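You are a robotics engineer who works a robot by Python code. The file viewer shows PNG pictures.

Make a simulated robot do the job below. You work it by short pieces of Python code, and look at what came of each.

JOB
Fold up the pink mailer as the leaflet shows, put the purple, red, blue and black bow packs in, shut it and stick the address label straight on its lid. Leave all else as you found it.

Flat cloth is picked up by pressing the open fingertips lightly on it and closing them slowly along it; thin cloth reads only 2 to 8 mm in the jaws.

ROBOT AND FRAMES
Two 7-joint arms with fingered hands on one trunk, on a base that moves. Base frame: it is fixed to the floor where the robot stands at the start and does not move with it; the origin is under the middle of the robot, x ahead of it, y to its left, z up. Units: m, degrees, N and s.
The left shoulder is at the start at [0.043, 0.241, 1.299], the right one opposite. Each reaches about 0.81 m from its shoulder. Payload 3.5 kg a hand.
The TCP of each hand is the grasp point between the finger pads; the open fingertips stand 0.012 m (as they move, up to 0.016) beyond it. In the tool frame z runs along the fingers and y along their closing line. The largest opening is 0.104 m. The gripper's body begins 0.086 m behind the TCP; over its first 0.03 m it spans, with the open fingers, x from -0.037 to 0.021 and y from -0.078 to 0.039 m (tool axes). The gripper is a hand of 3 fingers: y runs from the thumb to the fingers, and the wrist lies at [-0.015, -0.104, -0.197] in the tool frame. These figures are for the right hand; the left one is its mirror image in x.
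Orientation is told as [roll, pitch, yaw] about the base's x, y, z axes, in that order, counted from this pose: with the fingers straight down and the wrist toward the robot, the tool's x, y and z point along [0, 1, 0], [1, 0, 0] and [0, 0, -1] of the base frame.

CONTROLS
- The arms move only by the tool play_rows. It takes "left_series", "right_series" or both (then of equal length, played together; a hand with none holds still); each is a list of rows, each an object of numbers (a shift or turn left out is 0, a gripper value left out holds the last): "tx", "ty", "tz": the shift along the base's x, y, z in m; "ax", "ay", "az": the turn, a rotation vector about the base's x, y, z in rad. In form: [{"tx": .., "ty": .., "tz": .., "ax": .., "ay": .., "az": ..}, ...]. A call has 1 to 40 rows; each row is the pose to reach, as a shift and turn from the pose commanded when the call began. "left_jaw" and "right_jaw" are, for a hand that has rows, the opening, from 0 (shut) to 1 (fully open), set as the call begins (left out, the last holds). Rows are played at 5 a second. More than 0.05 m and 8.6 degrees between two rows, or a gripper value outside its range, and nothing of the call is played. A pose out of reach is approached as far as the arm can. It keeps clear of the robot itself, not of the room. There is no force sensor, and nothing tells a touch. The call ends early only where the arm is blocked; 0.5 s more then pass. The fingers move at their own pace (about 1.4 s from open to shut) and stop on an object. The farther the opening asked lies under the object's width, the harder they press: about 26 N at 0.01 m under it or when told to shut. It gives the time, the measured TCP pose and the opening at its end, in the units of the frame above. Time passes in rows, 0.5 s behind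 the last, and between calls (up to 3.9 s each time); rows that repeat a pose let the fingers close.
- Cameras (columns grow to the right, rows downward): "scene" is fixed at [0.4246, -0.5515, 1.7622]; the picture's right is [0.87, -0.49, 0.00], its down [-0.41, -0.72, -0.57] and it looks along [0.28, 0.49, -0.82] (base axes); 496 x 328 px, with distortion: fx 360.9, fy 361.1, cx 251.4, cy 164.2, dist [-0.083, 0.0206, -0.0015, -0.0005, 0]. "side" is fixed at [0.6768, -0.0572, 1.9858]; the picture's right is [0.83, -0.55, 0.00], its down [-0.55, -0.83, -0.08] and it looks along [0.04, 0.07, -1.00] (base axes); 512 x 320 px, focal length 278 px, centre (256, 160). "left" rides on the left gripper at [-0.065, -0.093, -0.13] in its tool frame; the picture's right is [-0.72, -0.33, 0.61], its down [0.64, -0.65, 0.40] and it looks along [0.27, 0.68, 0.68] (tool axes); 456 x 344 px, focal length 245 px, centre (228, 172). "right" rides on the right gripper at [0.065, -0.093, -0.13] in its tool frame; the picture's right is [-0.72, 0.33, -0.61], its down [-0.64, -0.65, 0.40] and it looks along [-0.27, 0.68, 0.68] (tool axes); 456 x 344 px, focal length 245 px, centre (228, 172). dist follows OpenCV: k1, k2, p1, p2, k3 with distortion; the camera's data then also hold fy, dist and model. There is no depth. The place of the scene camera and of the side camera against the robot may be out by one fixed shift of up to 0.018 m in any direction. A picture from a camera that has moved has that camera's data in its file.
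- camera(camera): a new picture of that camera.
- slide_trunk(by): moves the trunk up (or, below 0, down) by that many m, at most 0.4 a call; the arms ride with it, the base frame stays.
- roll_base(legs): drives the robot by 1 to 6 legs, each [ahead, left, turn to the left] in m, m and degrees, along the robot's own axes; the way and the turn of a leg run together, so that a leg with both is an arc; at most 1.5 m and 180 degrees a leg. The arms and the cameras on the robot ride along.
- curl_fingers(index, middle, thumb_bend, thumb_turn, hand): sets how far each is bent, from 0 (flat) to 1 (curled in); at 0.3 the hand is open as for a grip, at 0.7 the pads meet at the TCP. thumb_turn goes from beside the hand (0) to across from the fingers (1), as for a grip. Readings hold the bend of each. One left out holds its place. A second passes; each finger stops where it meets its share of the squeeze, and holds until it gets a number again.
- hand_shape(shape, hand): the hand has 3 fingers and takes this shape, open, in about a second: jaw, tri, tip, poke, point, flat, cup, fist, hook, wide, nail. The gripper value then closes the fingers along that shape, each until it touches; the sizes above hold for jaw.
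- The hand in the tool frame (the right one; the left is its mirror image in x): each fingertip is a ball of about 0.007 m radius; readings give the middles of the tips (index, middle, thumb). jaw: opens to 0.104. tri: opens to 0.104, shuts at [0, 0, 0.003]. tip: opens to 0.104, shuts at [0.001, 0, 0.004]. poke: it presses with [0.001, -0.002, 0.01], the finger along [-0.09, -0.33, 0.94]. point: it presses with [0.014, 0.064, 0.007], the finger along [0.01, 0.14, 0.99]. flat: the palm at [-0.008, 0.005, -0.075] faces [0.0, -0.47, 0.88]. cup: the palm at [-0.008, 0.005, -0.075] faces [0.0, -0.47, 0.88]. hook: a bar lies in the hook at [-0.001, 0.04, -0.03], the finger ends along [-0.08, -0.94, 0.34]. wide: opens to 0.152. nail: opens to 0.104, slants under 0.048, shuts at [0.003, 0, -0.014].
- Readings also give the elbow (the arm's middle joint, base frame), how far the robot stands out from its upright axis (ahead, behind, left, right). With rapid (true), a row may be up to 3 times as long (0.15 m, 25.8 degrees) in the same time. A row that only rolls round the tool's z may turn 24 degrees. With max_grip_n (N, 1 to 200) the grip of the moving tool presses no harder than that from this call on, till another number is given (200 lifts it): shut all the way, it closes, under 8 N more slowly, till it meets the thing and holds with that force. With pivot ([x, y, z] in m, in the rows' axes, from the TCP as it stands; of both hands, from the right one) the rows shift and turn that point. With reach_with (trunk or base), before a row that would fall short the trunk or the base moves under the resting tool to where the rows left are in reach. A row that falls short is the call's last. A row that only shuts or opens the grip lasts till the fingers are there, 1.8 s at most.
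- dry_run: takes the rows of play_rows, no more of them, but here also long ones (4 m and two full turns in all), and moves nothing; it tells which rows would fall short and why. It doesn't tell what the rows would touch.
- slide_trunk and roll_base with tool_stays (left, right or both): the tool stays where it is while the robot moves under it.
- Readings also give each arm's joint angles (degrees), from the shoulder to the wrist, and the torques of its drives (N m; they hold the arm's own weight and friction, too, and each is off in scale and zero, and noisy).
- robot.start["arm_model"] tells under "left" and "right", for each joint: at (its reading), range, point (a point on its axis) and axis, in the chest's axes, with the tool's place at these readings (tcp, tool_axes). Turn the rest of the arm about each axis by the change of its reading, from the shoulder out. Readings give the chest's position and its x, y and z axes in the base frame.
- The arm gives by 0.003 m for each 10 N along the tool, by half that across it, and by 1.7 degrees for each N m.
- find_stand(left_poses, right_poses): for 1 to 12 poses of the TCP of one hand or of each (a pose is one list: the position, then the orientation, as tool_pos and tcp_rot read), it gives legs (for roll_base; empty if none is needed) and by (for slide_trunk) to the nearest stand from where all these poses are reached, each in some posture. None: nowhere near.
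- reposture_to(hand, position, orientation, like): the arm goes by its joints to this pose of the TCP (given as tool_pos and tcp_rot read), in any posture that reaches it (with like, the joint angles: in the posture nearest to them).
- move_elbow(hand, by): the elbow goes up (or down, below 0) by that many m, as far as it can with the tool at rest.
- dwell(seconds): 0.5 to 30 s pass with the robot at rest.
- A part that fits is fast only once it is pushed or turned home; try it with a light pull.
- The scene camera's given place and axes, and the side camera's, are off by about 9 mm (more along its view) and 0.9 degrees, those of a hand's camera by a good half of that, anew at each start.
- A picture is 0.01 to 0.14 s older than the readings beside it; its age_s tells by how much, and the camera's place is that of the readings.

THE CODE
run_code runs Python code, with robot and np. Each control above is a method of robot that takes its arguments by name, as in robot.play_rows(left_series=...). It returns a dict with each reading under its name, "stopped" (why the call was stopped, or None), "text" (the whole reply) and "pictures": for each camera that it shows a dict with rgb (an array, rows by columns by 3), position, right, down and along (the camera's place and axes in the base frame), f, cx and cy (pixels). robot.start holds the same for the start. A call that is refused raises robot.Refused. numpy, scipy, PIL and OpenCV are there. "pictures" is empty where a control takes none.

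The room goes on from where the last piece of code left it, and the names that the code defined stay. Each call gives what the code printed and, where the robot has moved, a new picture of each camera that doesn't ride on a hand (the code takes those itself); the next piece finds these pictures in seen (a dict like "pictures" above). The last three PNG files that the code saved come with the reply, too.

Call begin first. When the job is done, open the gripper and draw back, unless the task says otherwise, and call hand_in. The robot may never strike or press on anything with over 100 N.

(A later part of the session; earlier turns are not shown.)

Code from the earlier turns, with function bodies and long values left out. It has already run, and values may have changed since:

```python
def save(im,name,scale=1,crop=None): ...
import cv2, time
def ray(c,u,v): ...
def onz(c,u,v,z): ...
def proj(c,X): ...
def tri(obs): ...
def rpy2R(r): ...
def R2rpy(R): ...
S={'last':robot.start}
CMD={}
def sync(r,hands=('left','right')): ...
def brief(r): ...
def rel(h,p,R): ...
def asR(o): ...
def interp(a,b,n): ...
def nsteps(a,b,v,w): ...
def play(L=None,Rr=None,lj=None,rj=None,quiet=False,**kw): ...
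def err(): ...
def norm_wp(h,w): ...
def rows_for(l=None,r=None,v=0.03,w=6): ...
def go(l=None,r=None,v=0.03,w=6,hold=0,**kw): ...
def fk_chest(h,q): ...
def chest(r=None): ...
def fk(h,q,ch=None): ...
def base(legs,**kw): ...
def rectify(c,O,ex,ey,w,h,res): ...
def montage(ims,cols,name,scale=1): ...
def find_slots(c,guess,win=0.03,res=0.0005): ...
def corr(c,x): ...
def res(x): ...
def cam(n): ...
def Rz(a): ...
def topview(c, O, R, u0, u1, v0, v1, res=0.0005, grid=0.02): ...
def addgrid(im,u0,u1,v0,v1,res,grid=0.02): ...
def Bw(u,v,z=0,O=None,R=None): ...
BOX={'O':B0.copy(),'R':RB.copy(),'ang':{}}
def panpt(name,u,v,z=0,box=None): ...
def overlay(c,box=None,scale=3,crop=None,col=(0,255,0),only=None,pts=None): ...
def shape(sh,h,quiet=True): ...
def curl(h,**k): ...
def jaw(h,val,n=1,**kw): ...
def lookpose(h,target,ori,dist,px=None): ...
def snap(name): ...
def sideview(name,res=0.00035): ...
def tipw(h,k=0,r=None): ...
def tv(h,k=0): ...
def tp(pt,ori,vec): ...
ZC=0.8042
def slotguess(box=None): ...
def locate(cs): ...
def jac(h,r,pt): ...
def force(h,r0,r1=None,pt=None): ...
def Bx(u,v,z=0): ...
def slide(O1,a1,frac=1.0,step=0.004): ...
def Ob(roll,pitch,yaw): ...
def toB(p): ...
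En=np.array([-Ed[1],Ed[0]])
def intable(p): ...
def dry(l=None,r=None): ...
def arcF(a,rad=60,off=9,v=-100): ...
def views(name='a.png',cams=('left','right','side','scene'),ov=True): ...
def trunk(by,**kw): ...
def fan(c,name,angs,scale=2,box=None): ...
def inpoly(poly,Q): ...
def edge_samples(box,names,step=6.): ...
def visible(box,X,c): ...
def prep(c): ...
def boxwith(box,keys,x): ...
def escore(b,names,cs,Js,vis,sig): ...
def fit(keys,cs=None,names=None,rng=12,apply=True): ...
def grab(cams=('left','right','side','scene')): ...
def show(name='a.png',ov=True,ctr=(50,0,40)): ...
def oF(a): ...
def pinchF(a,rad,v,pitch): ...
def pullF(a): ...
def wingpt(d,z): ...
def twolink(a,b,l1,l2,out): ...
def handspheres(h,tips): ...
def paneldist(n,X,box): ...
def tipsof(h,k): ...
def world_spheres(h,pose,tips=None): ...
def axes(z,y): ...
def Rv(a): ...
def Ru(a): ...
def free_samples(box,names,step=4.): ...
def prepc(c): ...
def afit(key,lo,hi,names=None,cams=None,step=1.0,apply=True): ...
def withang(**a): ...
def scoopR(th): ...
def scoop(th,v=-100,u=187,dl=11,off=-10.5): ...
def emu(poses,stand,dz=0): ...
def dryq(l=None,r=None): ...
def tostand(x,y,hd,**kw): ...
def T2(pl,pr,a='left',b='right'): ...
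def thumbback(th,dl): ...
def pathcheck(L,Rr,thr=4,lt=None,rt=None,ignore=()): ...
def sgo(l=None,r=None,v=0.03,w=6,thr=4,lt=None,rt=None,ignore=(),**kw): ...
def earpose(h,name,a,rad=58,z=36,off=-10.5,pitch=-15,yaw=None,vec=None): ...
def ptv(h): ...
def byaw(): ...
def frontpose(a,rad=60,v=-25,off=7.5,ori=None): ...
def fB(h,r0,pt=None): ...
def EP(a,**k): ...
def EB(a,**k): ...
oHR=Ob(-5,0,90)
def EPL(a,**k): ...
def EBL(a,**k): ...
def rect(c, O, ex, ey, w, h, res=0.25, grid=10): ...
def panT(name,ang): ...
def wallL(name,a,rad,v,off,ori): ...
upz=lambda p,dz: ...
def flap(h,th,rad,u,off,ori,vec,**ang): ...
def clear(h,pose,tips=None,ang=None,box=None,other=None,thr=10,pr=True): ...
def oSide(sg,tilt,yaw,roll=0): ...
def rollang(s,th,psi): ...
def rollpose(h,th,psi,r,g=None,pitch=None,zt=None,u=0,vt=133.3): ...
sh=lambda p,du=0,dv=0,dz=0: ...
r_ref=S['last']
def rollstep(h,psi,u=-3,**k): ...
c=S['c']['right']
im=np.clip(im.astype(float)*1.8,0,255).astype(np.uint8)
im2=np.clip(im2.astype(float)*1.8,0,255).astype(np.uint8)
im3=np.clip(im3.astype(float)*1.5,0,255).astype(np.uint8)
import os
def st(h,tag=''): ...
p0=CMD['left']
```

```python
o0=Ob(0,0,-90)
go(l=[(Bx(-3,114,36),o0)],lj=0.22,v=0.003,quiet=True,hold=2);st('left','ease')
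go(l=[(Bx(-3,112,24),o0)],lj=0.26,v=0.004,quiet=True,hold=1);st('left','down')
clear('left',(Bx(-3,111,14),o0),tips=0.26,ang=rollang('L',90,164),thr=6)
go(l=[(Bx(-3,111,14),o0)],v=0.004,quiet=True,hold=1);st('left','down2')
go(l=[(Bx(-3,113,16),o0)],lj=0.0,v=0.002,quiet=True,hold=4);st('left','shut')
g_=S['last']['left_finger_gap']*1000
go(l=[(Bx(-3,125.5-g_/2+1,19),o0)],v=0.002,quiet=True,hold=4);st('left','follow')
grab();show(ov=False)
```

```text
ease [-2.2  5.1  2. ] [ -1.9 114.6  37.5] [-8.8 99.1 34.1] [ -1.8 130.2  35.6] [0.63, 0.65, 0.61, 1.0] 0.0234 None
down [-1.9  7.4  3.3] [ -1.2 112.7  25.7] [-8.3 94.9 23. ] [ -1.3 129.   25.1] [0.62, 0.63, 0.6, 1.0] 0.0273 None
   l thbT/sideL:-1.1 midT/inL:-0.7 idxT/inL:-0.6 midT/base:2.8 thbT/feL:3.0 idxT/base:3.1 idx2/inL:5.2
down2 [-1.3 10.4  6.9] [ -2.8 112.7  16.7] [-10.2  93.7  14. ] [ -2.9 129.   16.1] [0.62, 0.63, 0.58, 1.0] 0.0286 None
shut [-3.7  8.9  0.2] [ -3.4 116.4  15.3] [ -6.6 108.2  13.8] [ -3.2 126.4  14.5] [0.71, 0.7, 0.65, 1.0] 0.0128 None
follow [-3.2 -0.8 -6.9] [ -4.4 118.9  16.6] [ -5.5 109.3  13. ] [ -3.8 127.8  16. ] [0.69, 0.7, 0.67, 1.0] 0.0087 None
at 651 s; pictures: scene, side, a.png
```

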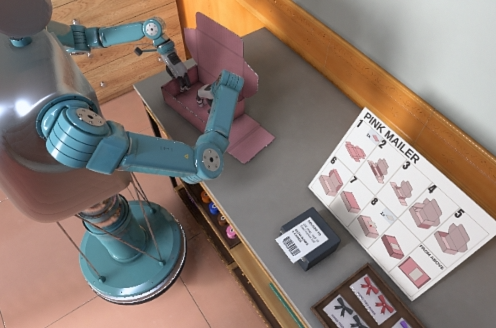

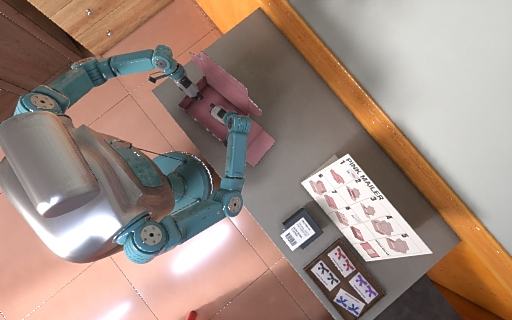

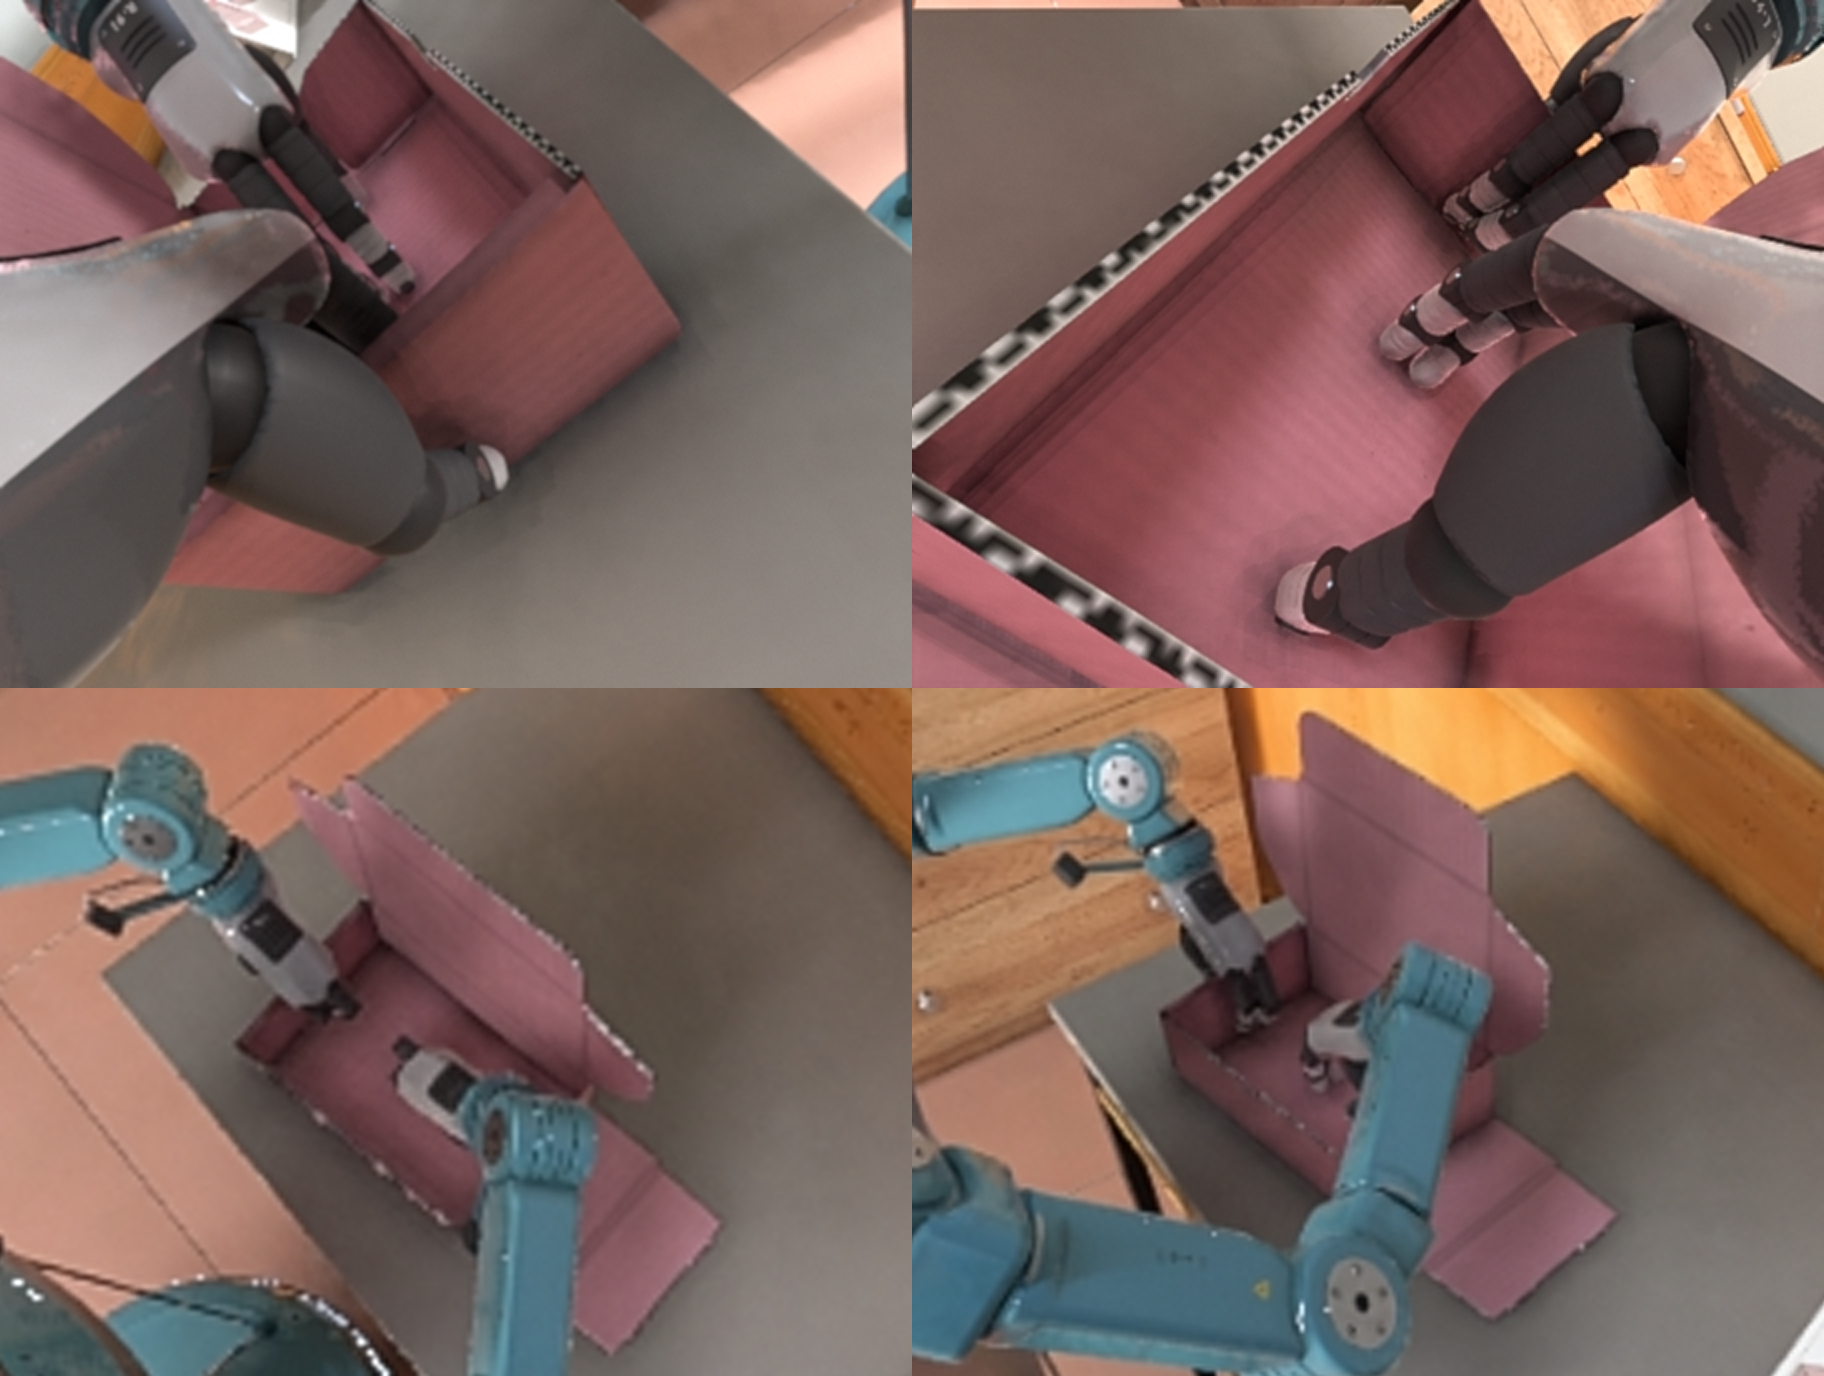

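```python
go(l=[(Bx(-3.5,120,10),o0)],v=0.002,quiet=True,hold=3);st('left','press')
go(l=[(Bx(-3.5,119.5,15),o0)],v=0.003,quiet=True,hold=1);st('left','neutral')
go(l=[CMD['left']],lj=0.2,quiet=True,hold=4);st('left','open')
go(l=[CMD['left']],lj=0.45,quiet=True,hold=4);st('left','open')
BOX['ang'].update(rollang('L',90,180))
grab();show(ov=False)
c=S['c']['right'];im2=rect(c,(90,150,0),(0,-1,0),(-1,0,0),100,190,res=0.2);save(np.clip(im2.astype(float)*1.8,0,255),'b.png')
```

```text
press [-5.3  1.8  8. ] [ -3.2 119.3  15.3] [ -5.  110.1  12.1] [ -2.5 128.3  13.3] [0.7, 0.7, 0.66, 1.0] 0.009 None
neutral [-4.4  1.7  2.1] [ -3.4 119.3  15.8] [ -5.2 110.1  12.5] [ -2.7 128.3  13.9] [0.7, 0.7, 0.67, 1.0] 0.009 None
open [-2.1  2.7  1.4] [ -2.9 119.8  15.8] [ -9.1 102.8  11.5] [ -2.8 138.1  12.8] [0.62, 0.62, 0.63, 1.0] 0.0194 None
open [-1.9  2.7  1.3] [ -2.9 119.7  15.8] [-9.  90.3 11.1] [ -2.1 150.8  13.1] [0.52, 0.52, 0.53, 1.0] 0.0442 None
at 658 s; pictures: scene, side, a.png, b.png
```

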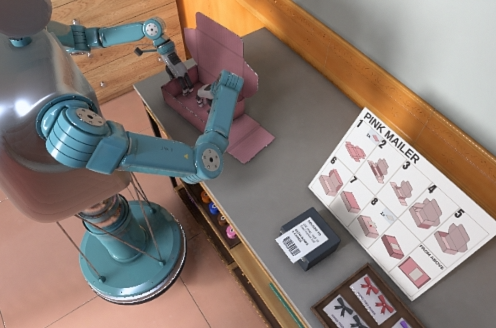

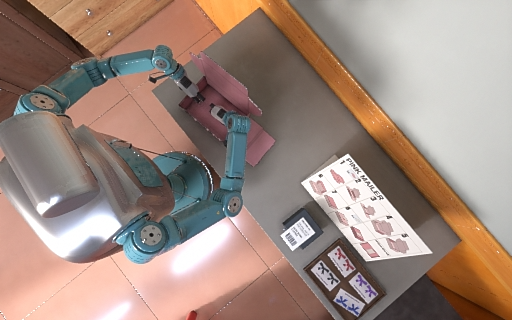

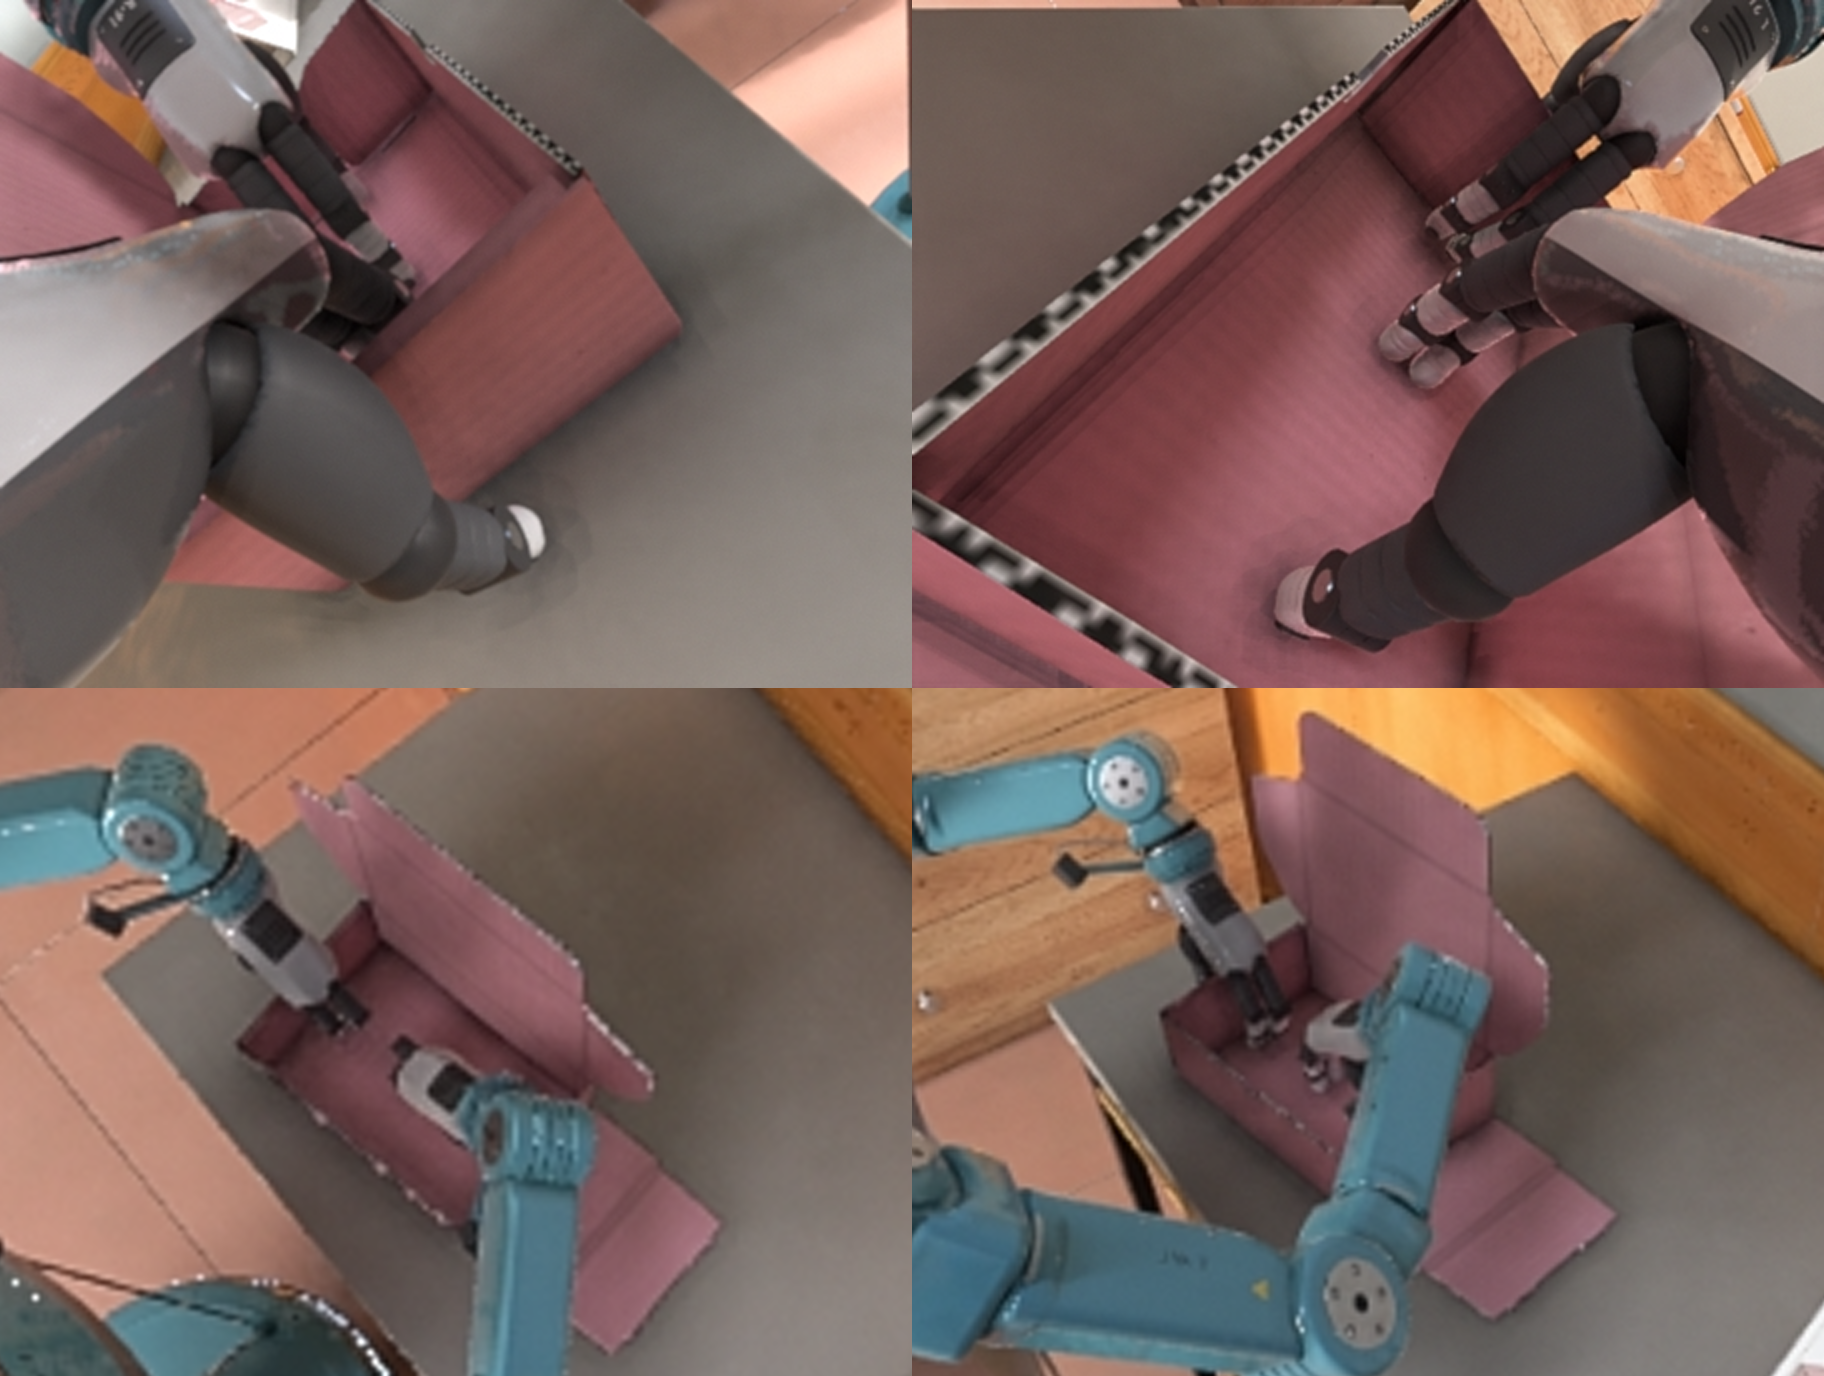

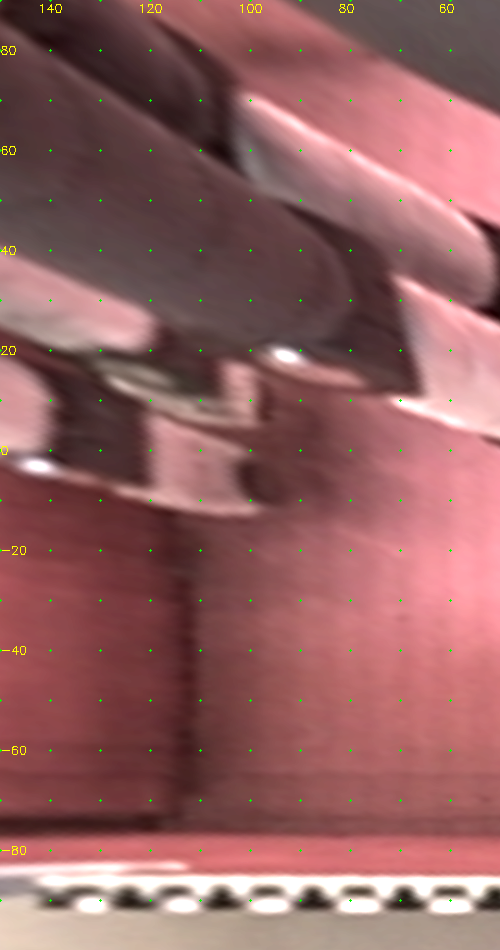

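```python
go(r=[(Bx(0,-44,20),oHR)],l=[(Bx(-3,120,40),o0)],v=0.006,quiet=True)
sgo(r=[(Bx(-5,-44,110),oHR),(Bx(-60,-230,150),Ob(0,0,60))],v=0.025,thr=1)
shape('point','right')
sgo(r=[(np.array([0.56,-0.04,0.97]),rpy2R([0,0,50]))],v=0.03,thr=5,rt='point')
BT=dict(BOX);BT['O']=np.array([0.714,0.24,ZC]);BT['R']=Rz(np.radians(-20))
stT=(0.255,0.35,-12)
pT=(BT['O']+BT['R']@np.array([-3,120,40])/1000,BT['R']@rpy2R([0,0,-90]))
print(dryq(l=emu([CMD['left'],pT],stT)),dryq(r=emu([CMD['right']],stT)))
tostand(*stT,tool_stays='both')
grab();fit(['u','yaw','v'],names=['base','sideR','inR','front','lid','sideL'],rng=5);show()
```

```text
right point [0.28, 0.96, 1.0, 0.63] [[0.0141, 0.0643, -0.0014], [-0.0092, -0.0081, -0.0514], [0.0197, 0.0348, -0.0269]] 0.0001 None
NOT MOVED; right hand would fall short: row 1 (row 1: joint 4 at its end (1 is at the shoulder); short by 0.044 m and 6.0 degrees; the last pose is in reach with
Traceback (most recent call last):
  File "code120", line 4, in <module>
    sgo(r=[(np.array([0.56,-0.04,0.97]),rpy2R([0,0,50]))],v=0.03,thr=5,rt='point')
    ~~~^^^^^^^^^^^^^^^^^^^^^^^^^^^^^^^^^^^^^^^^^^^^^^^^^^^^^^^^^^^^^^^^^^^^^^^^^^^
  File "code71", line 18, in sgo
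    if t!='OK': print('NOT MOVED;',t);raise RuntimeError('reach')
                                      ^^^^^^^^^^^^^^^^^^^^^^^^^^^
RuntimeError: reach
at 664 s; pictures: scene, side
```

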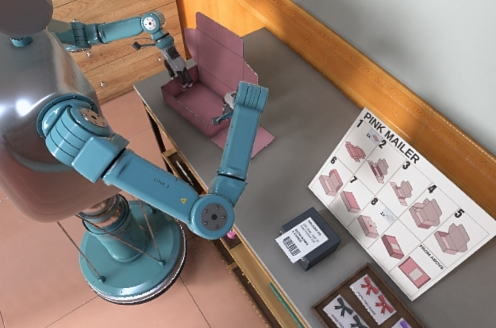

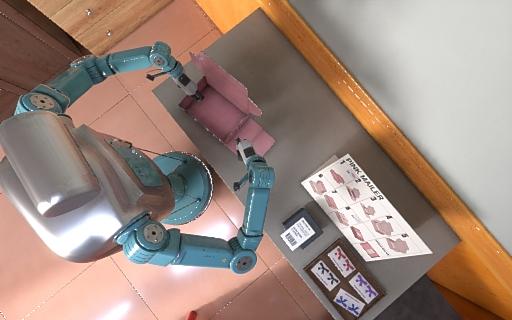

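```python
BT=dict(BOX);BT['O']=np.array([0.714,0.24,ZC]);BT['R']=Rz(np.radians(-20))
stT=(0.255,0.35,-12)
pT=(BT['O']+BT['R']@np.array([-3,120,40])/1000,BT['R']@rpy2R([0,0,-90]))
park=(np.array([0.62,-0.07,0.93]),rpy2R([0,0,60]))
print(dryq(l=emu([CMD['left'],pT],stT)),dryq(r=emu([park],stT)),dryq(r=[park]))
sgo(r=[park],v=0.03,thr=5,rt='point')
tostand(*stT,tool_stays='both')
grab();fit(['u','yaw','v'],names=['base','sideR','inR','front','lid','sideL'],rng=5);show()
```

```text
OK OK OK
t=671.8 stopped=None
 left: [0.6687 0.4138 0.8435] [0.1, -0.1, -72.8] gap 0.0442 q [22.4, 42.0, -33.4, 121.7, 54.4, -69.2, -15.1]
 right: [ 0.6237 -0.0675  0.93  ] [0.2, -0.1, 60.2] gap 0.0001 q [33.5, 61.8, -21.2, 99.4, 95.9, -78.8, -53.4]
[0.2545, 0.3485, -11.7] [0.3011, 0.3392, 1.2106]
fit [0.7073 0.2945 0.8042] 16.67 {'front': 88.5, 'back': 86.5, 'feR': 93.0, 'beR': 92.0, 'feL': 90.0, 'beL': 90.0, 'sideL': 90.0, 'stripL': 90.0, 'inL': 90.0}
at 672 s; pictures: scene, side, a.png
```

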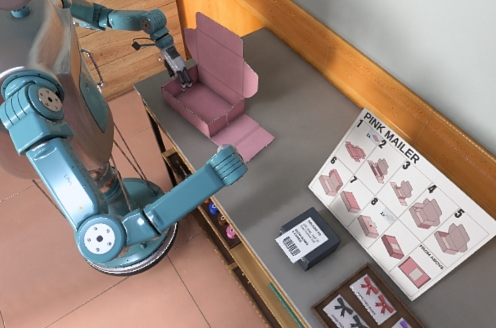

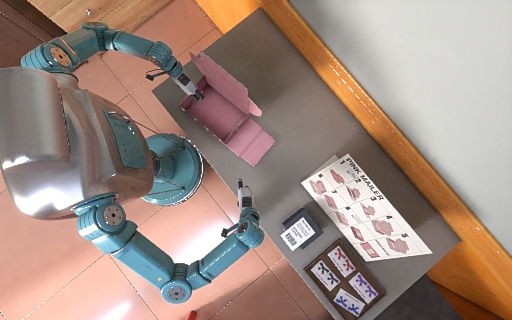

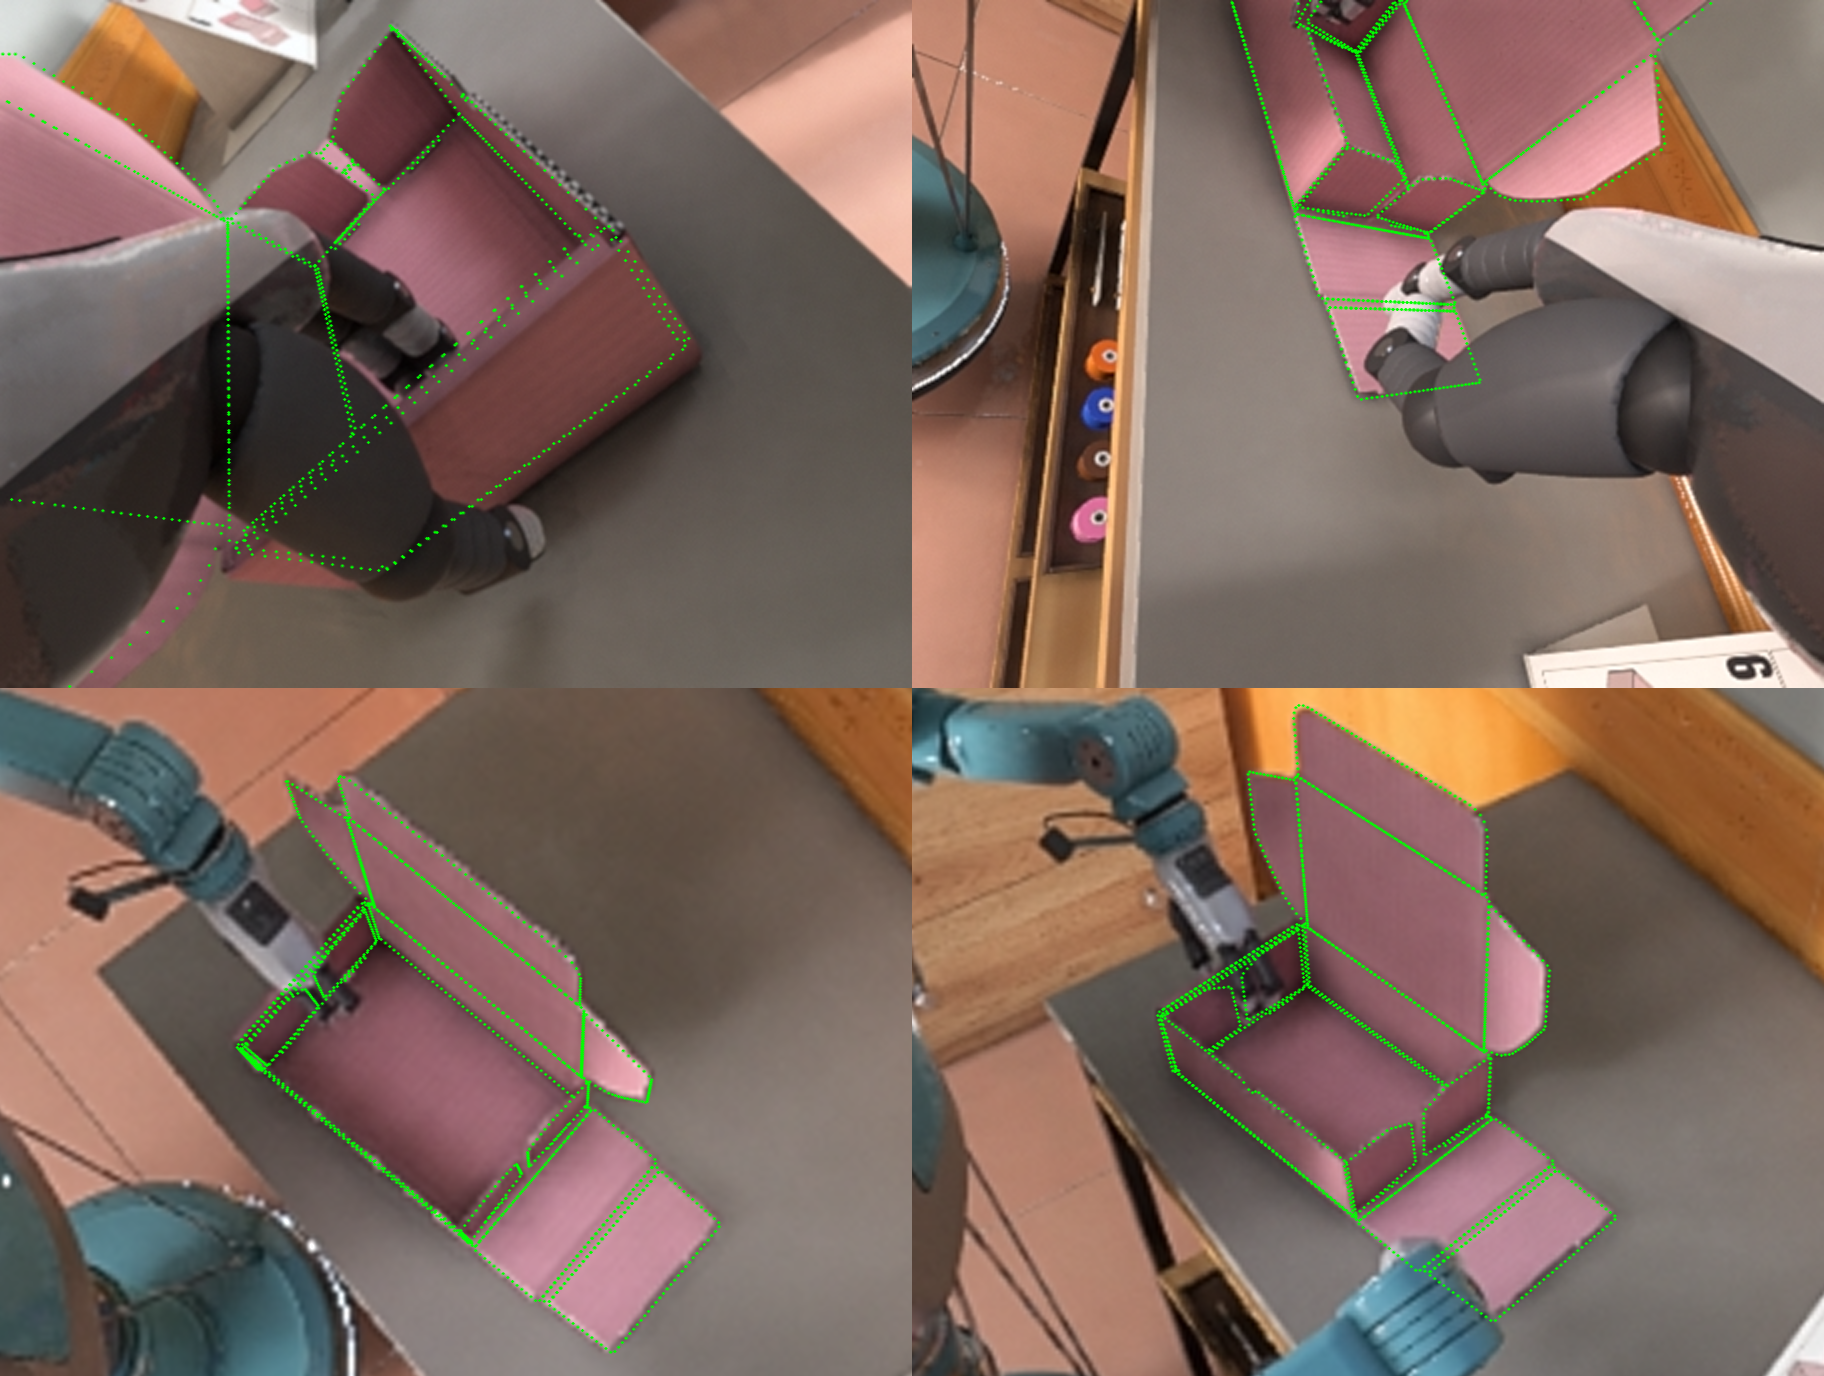

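```python
BOX['O']=np.array([0.7064,0.2992,ZC]);BOX['R']=Rz(np.radians(16.85))
o0=Ob(0,0,-90)
go(l=[(Bx(-3,120,38),o0)],lj=0.0,v=0.003,quiet=True,hold=5);r_ref=S['last'];st('left','pinch')
B0_=dict(BOX)
wp=[]
for t in np.linspace(0,1,7)[1:]:
    O_=B0_['O']*(1-t)+BT['O']*t;R_=Rz(np.radians(16.85+(-20-16.85)*t))
    wp.append((O_+R_@np.array([-3,120,39])/1000,R_@rpy2R([0,0,-90])))
go(l=wp,v=0.006,w=2,quiet=True,hold=2)
BOX['O']=BT['O'].copy();BOX['R']=BT['R'].copy()
grab();fit(['yaw','u','v'],names=['base','sideR','inR','front','lid','tuck','wingR'],rng=16);show()
```

```text
pinch [0. 0. 0.] [ -2.8 119.8  40. ] [ -8.6 108.4  36.2] [ -2.7 132.6  36.3] [0.66, 0.68, 0.68, 1.0] 0.0017 None
fit [0.7199 0.237  0.8042] -17.2 {'front': 88.5, 'back': 86.5, 'feR': 93.0, 'beR': 92.0, 'feL': 90.0, 'beL': 90.0, 'sideL': 90.0, 'stripL': 90.0, 'inL': 90.0}
at 679 s; pictures: scene, side, a.png
```

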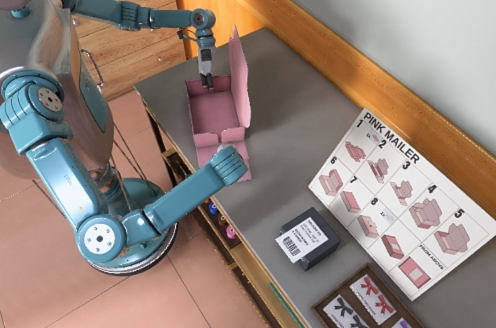

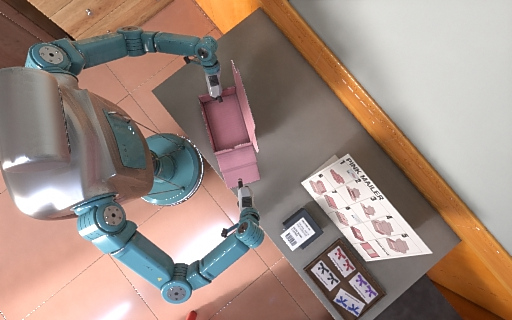

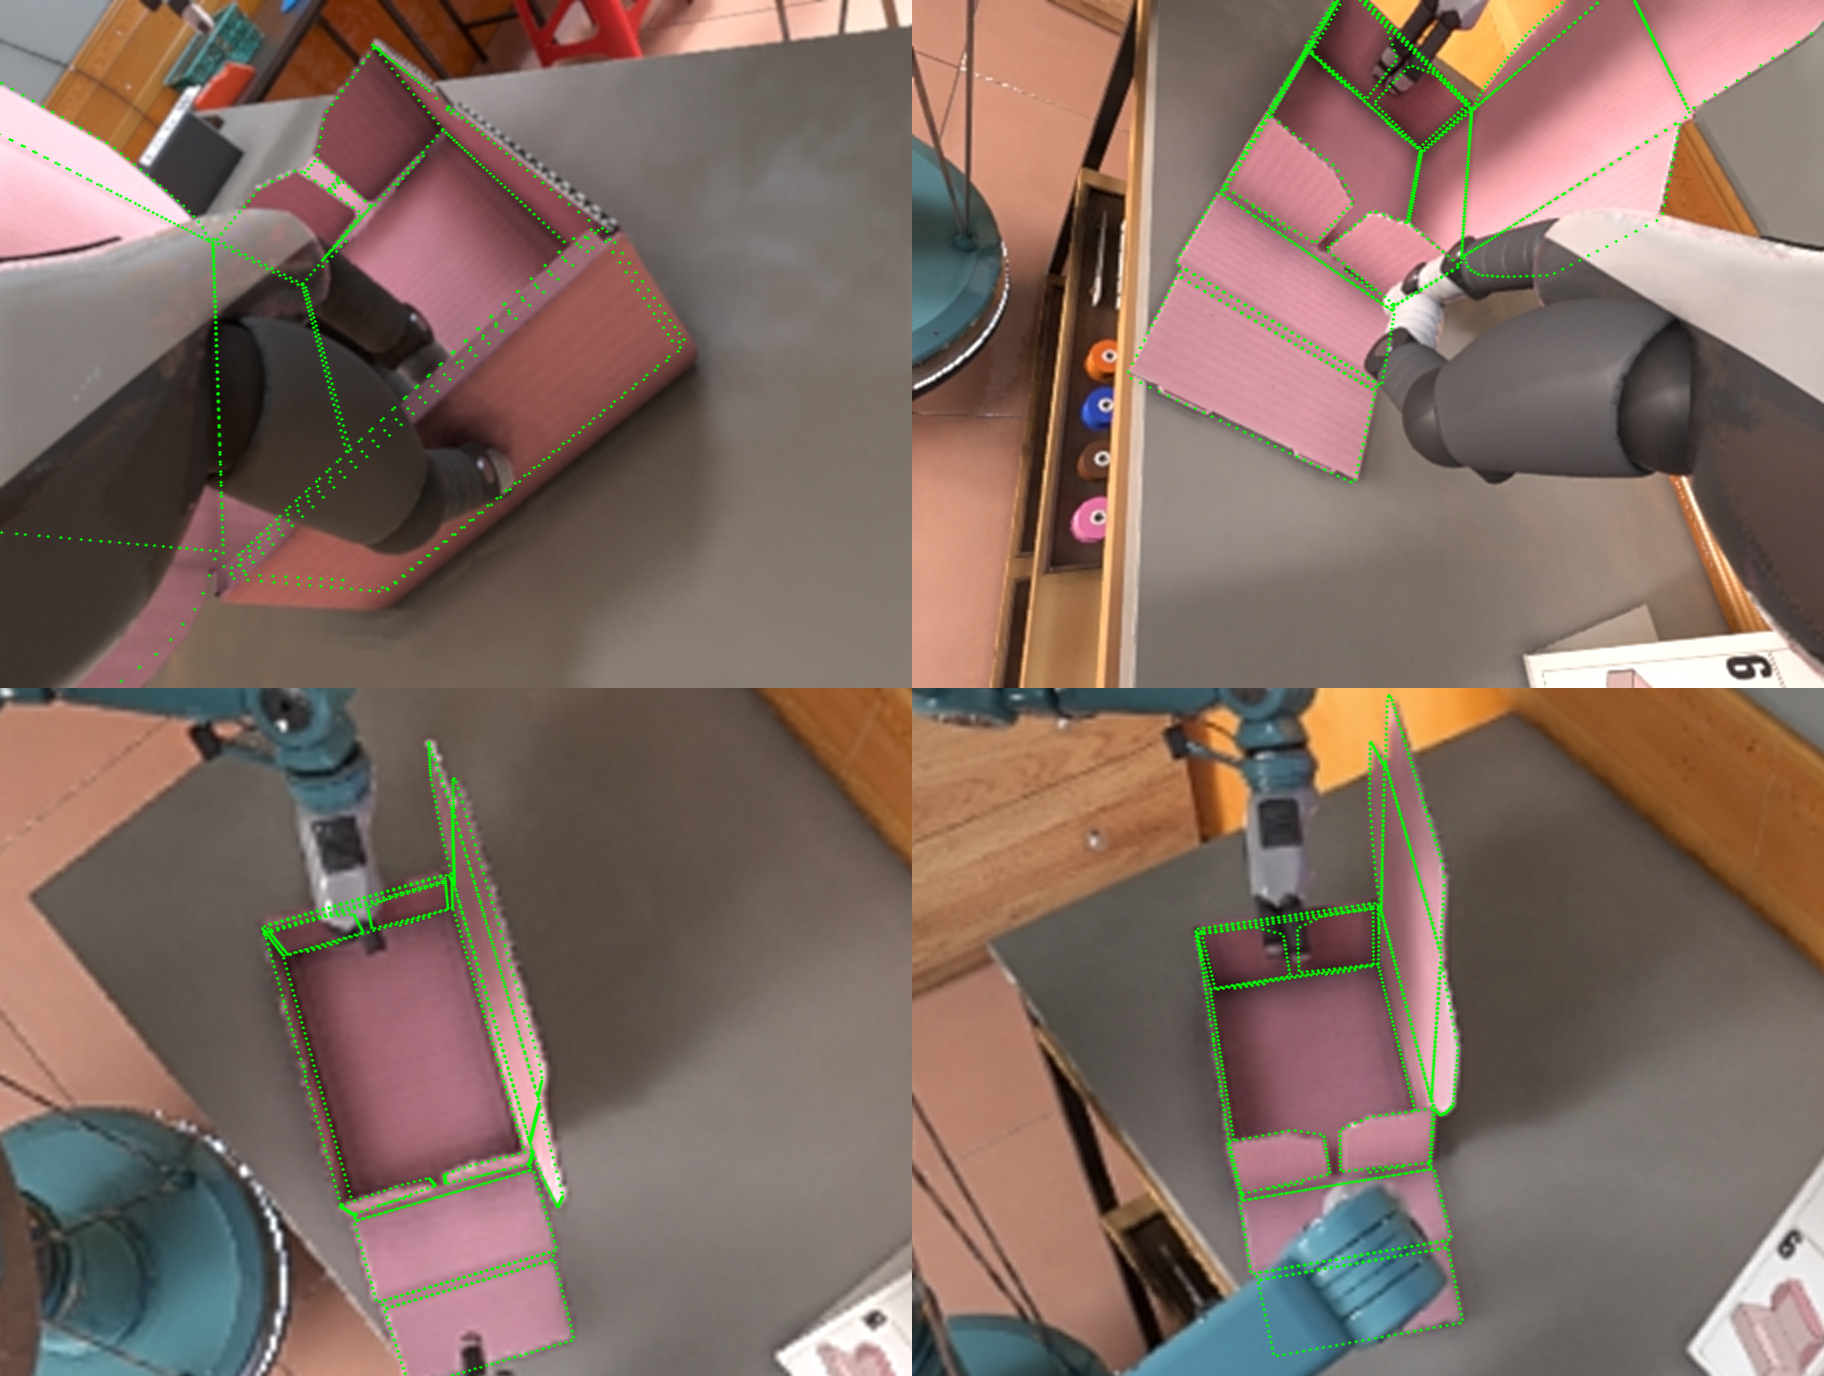

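```python
p=CMD['left'];d=np.r_[-0.026*En,0]
go(l=[(p[0]+d,p[1])],v=0.004,quiet=True,hold=2)
BOX['O']=BOX['O']+d
go(l=[CMD['left']],lj=0.4,quiet=True,hold=4)
grab();fit(['yaw','u','v'],names=['base','sideR','inR','front','lid','tuck','wingR'],rng=8)
print(intable(Bx(-73,-275)),intable(Bx(0,0)),intable(Bx(-79,-124)))
oH=Ob(5,0,-90)
sgo(l=[sh(CMD['left'],0,0,62)],v=0.02,thr=-2)
jaw('left',0.8,n=4)
sgo(l=[(Bx(0,40,100),oH),(Bx(0,40,20),oH)],v=0.02,thr=2)
grab();fit(['yaw','u','v'],names=['base','sideR','inR','front','feR','beR'],rng=6);show()
```

```text
fit [0.6954 0.2337 0.8042] -17.0 {'front': 88.5, 'back': 86.5, 'feR': 93.0, 'beR': 92.0, 'feL': 90.0, 'beL': 90.0, 'sideL': 90.0, 'stripL': 90.0, 'inL': 90.0}
-35.98128972214346 137.71768899763404 16.899459832926638
left jaw 0.8 [0.38, 0.38, 0.38, 0.98] [[-0.0064, 0.0478, 0.004], [0.0117, 0.05, 0.0037], [0.0003, -0.0503, 0.0028]] 0.0838 None
fit [0.6944 0.234  0.8042] -16.7 {'front': 88.5, 'back': 86.5, 'feR': 93.0, 'beR': 92.0, 'feL': 90.0, 'beL': 90.0, 'sideL': 90.0, 'stripL': 90.0, 'inL': 90.0}
at 688 s; pictures: scene, side, a.png
```

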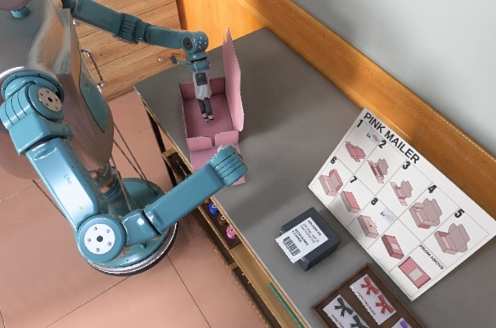

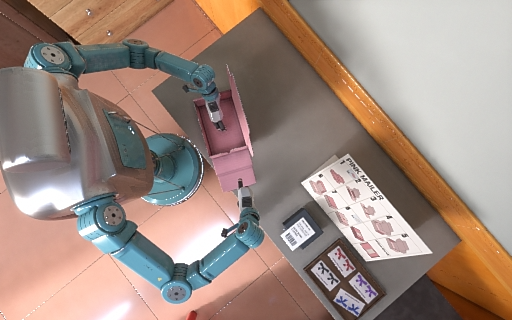

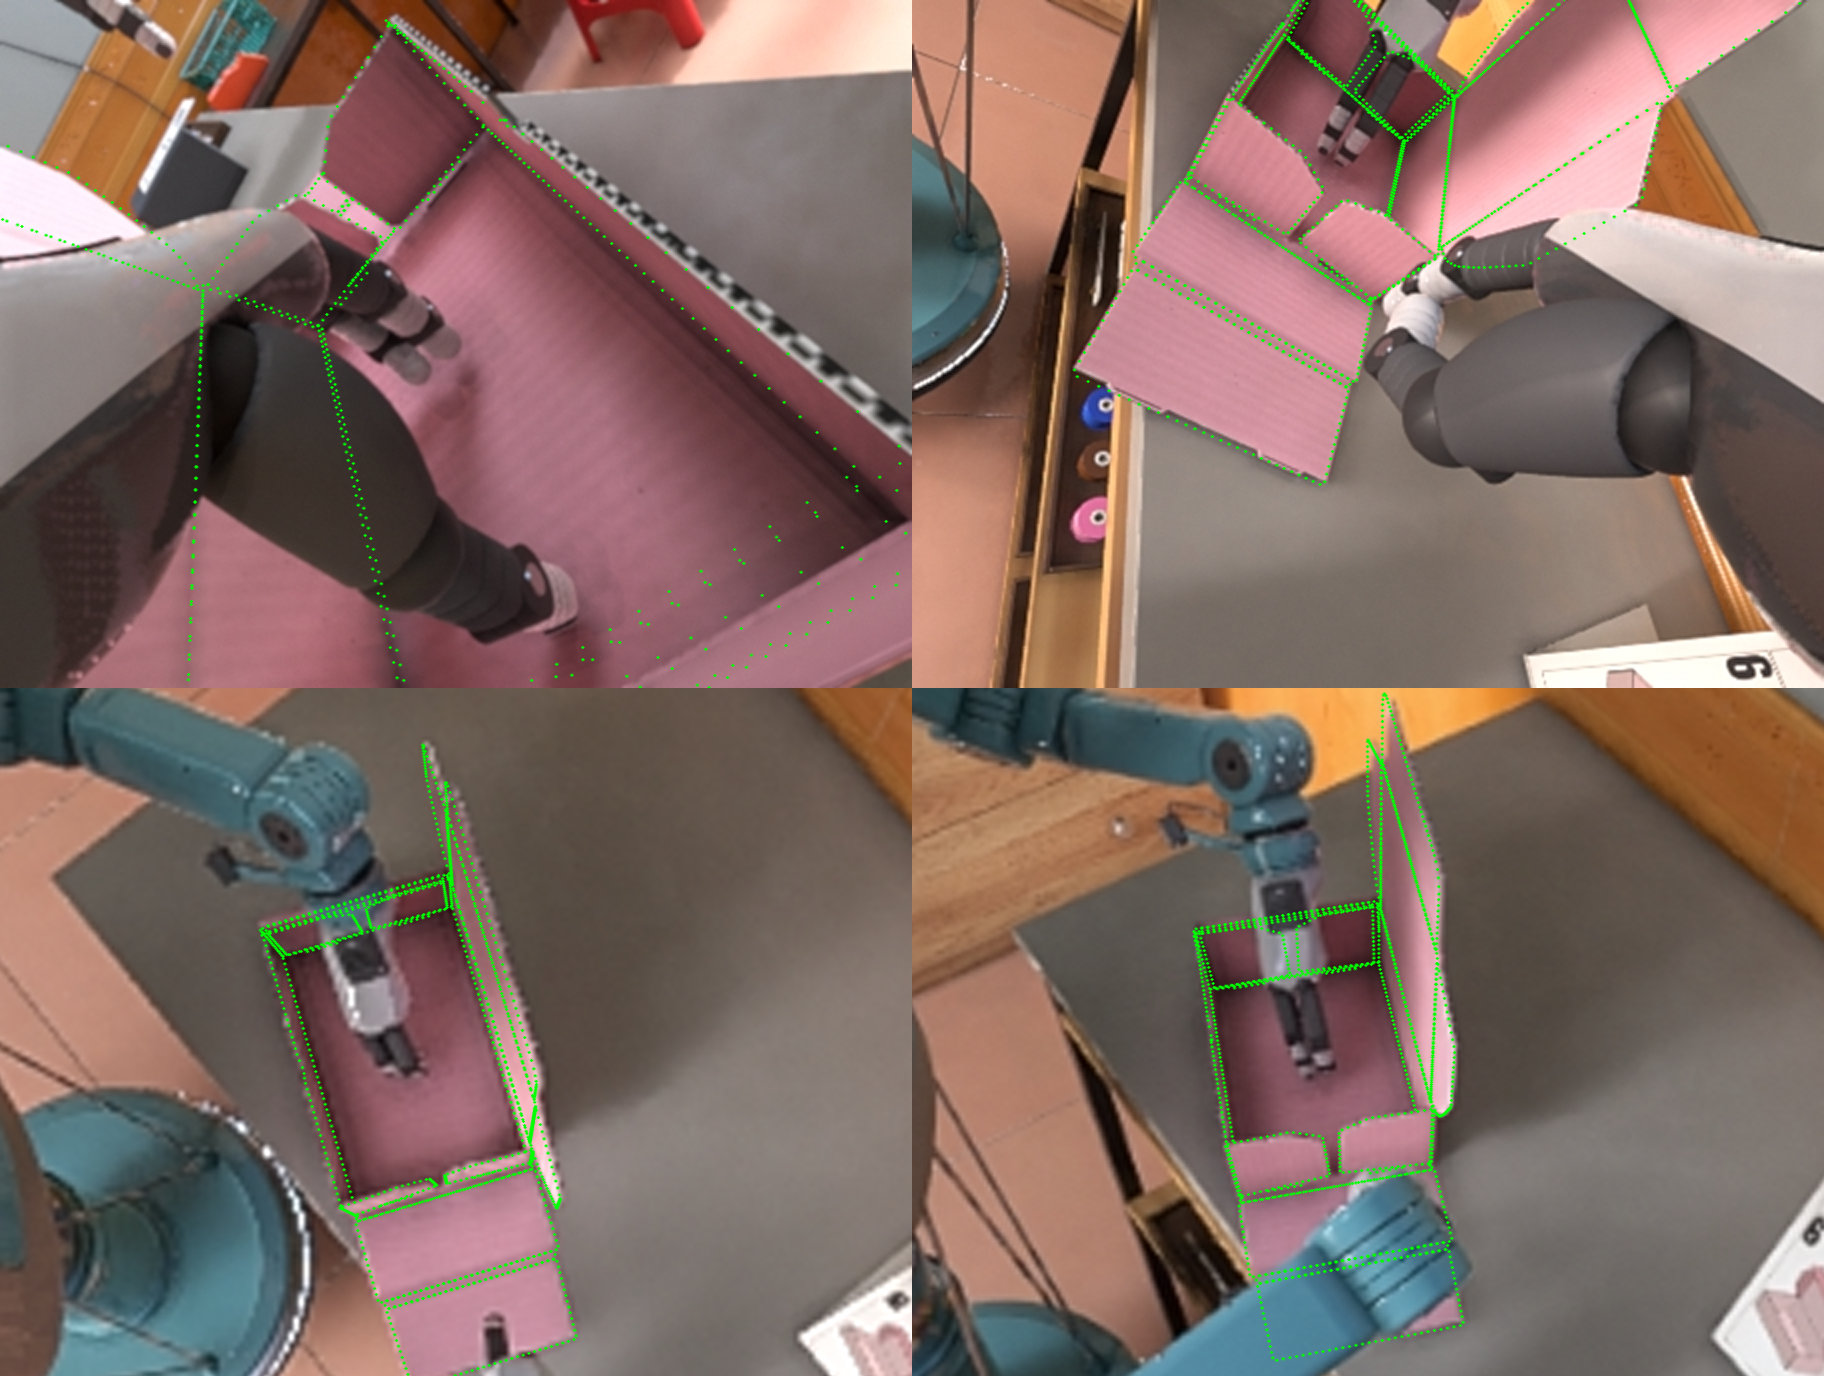

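```python
r0=S['last']
go(l=[(Bx(0,40,-2),oH)],v=0.004,quiet=True);print(force('left',r0,pt=np.array(r0['left_tool_pos'])),toB(S['last']['left_tool_pos']))
BOX['ang']['front']=87
vecR=tv('right',0);print(vecR,S['last']['right_fingertips'])
path=[(0,180,-62,-17,12,18),(0,138,-60,-17,12,18),(0,138,-60,-11,12,18),(8,138,-58,-11,12,18),(15,134,-50,-11,12,17),(25,120,-35,-11,14,14),(35,100,-18,-11,17,12),(45,80,-5,-11,20,10),(55,66,0,-11,24,8),(70,62,0,-11,28,6),(82,62,0,-11,32,5),(90,62,0,-11,34,5)]
W=[]
for th,rad,u,off,ti,ro in path:
    p=flap('right',th,rad,u,off,oSide(-1,ti,5,ro),vecR);W.append(p)
    print(th,rad,end='');clear('right',p,ang={**BOX['ang'],'sideR':th},other=(CMD['left'],None),thr=8)
pre=[(Bx(-100,-360,110),Ob(0,0,70)),sh(W[0],0,-20,80)]
print(dryq(r=pre+W));print(W[0][0],W[0][0]+W[0][1]@[-.015,-.104,-.197])
```

```text
[-0.8  3.6 21.3] [ 1.1441 39.2629 10.5   ]
[0.0137 0.0625 0.0007] [[0.0137, 0.0625, 0.0007], [-0.0093, -0.0063, -0.0571], [0.0169, 0.0308, -0.0269]]
0 180   r 
0 138   r idx2/inR:6.3 idxT/inR:7.2
0 138   r idx2/inR:0.3 idxT/inR:1.2
8 138   r idxT/inR:1.2 idx2/inR:1.8
15 134   r idxT/inR:1.2 idx2/inR:2.9
25 120   r idxT/inR:1.2 idx2/inR:3.9
35 100   r idxT/inR:1.2 idx2/inR:4.9
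45 80   r idxT/inR:1.2 idxT/stripR:1.2 idxT/sideR:3.7 idx2/inR:5.7 idx2/stripR:8.0
55 66   r idxT/sideR:1.2 idxT/stripR:3.7 idx2/sideR:6.4 idx2/stripR:6.4 idx2/inR:7.8
70 62   r idxT/sideR:1.2 idxT/stripR:6.6 idx2/sideR:7.6
82 62   r idxT/sideR:1.2 idxT/stripR:6.6
90 62   r idxT/sideR:1.2 idxT/stripR:6.6
OK
[ 0.4935 -0.0257  0.7561] [ 0.3308 -0.1786  0.7522]
at 690 s; pictures: scene, side
```

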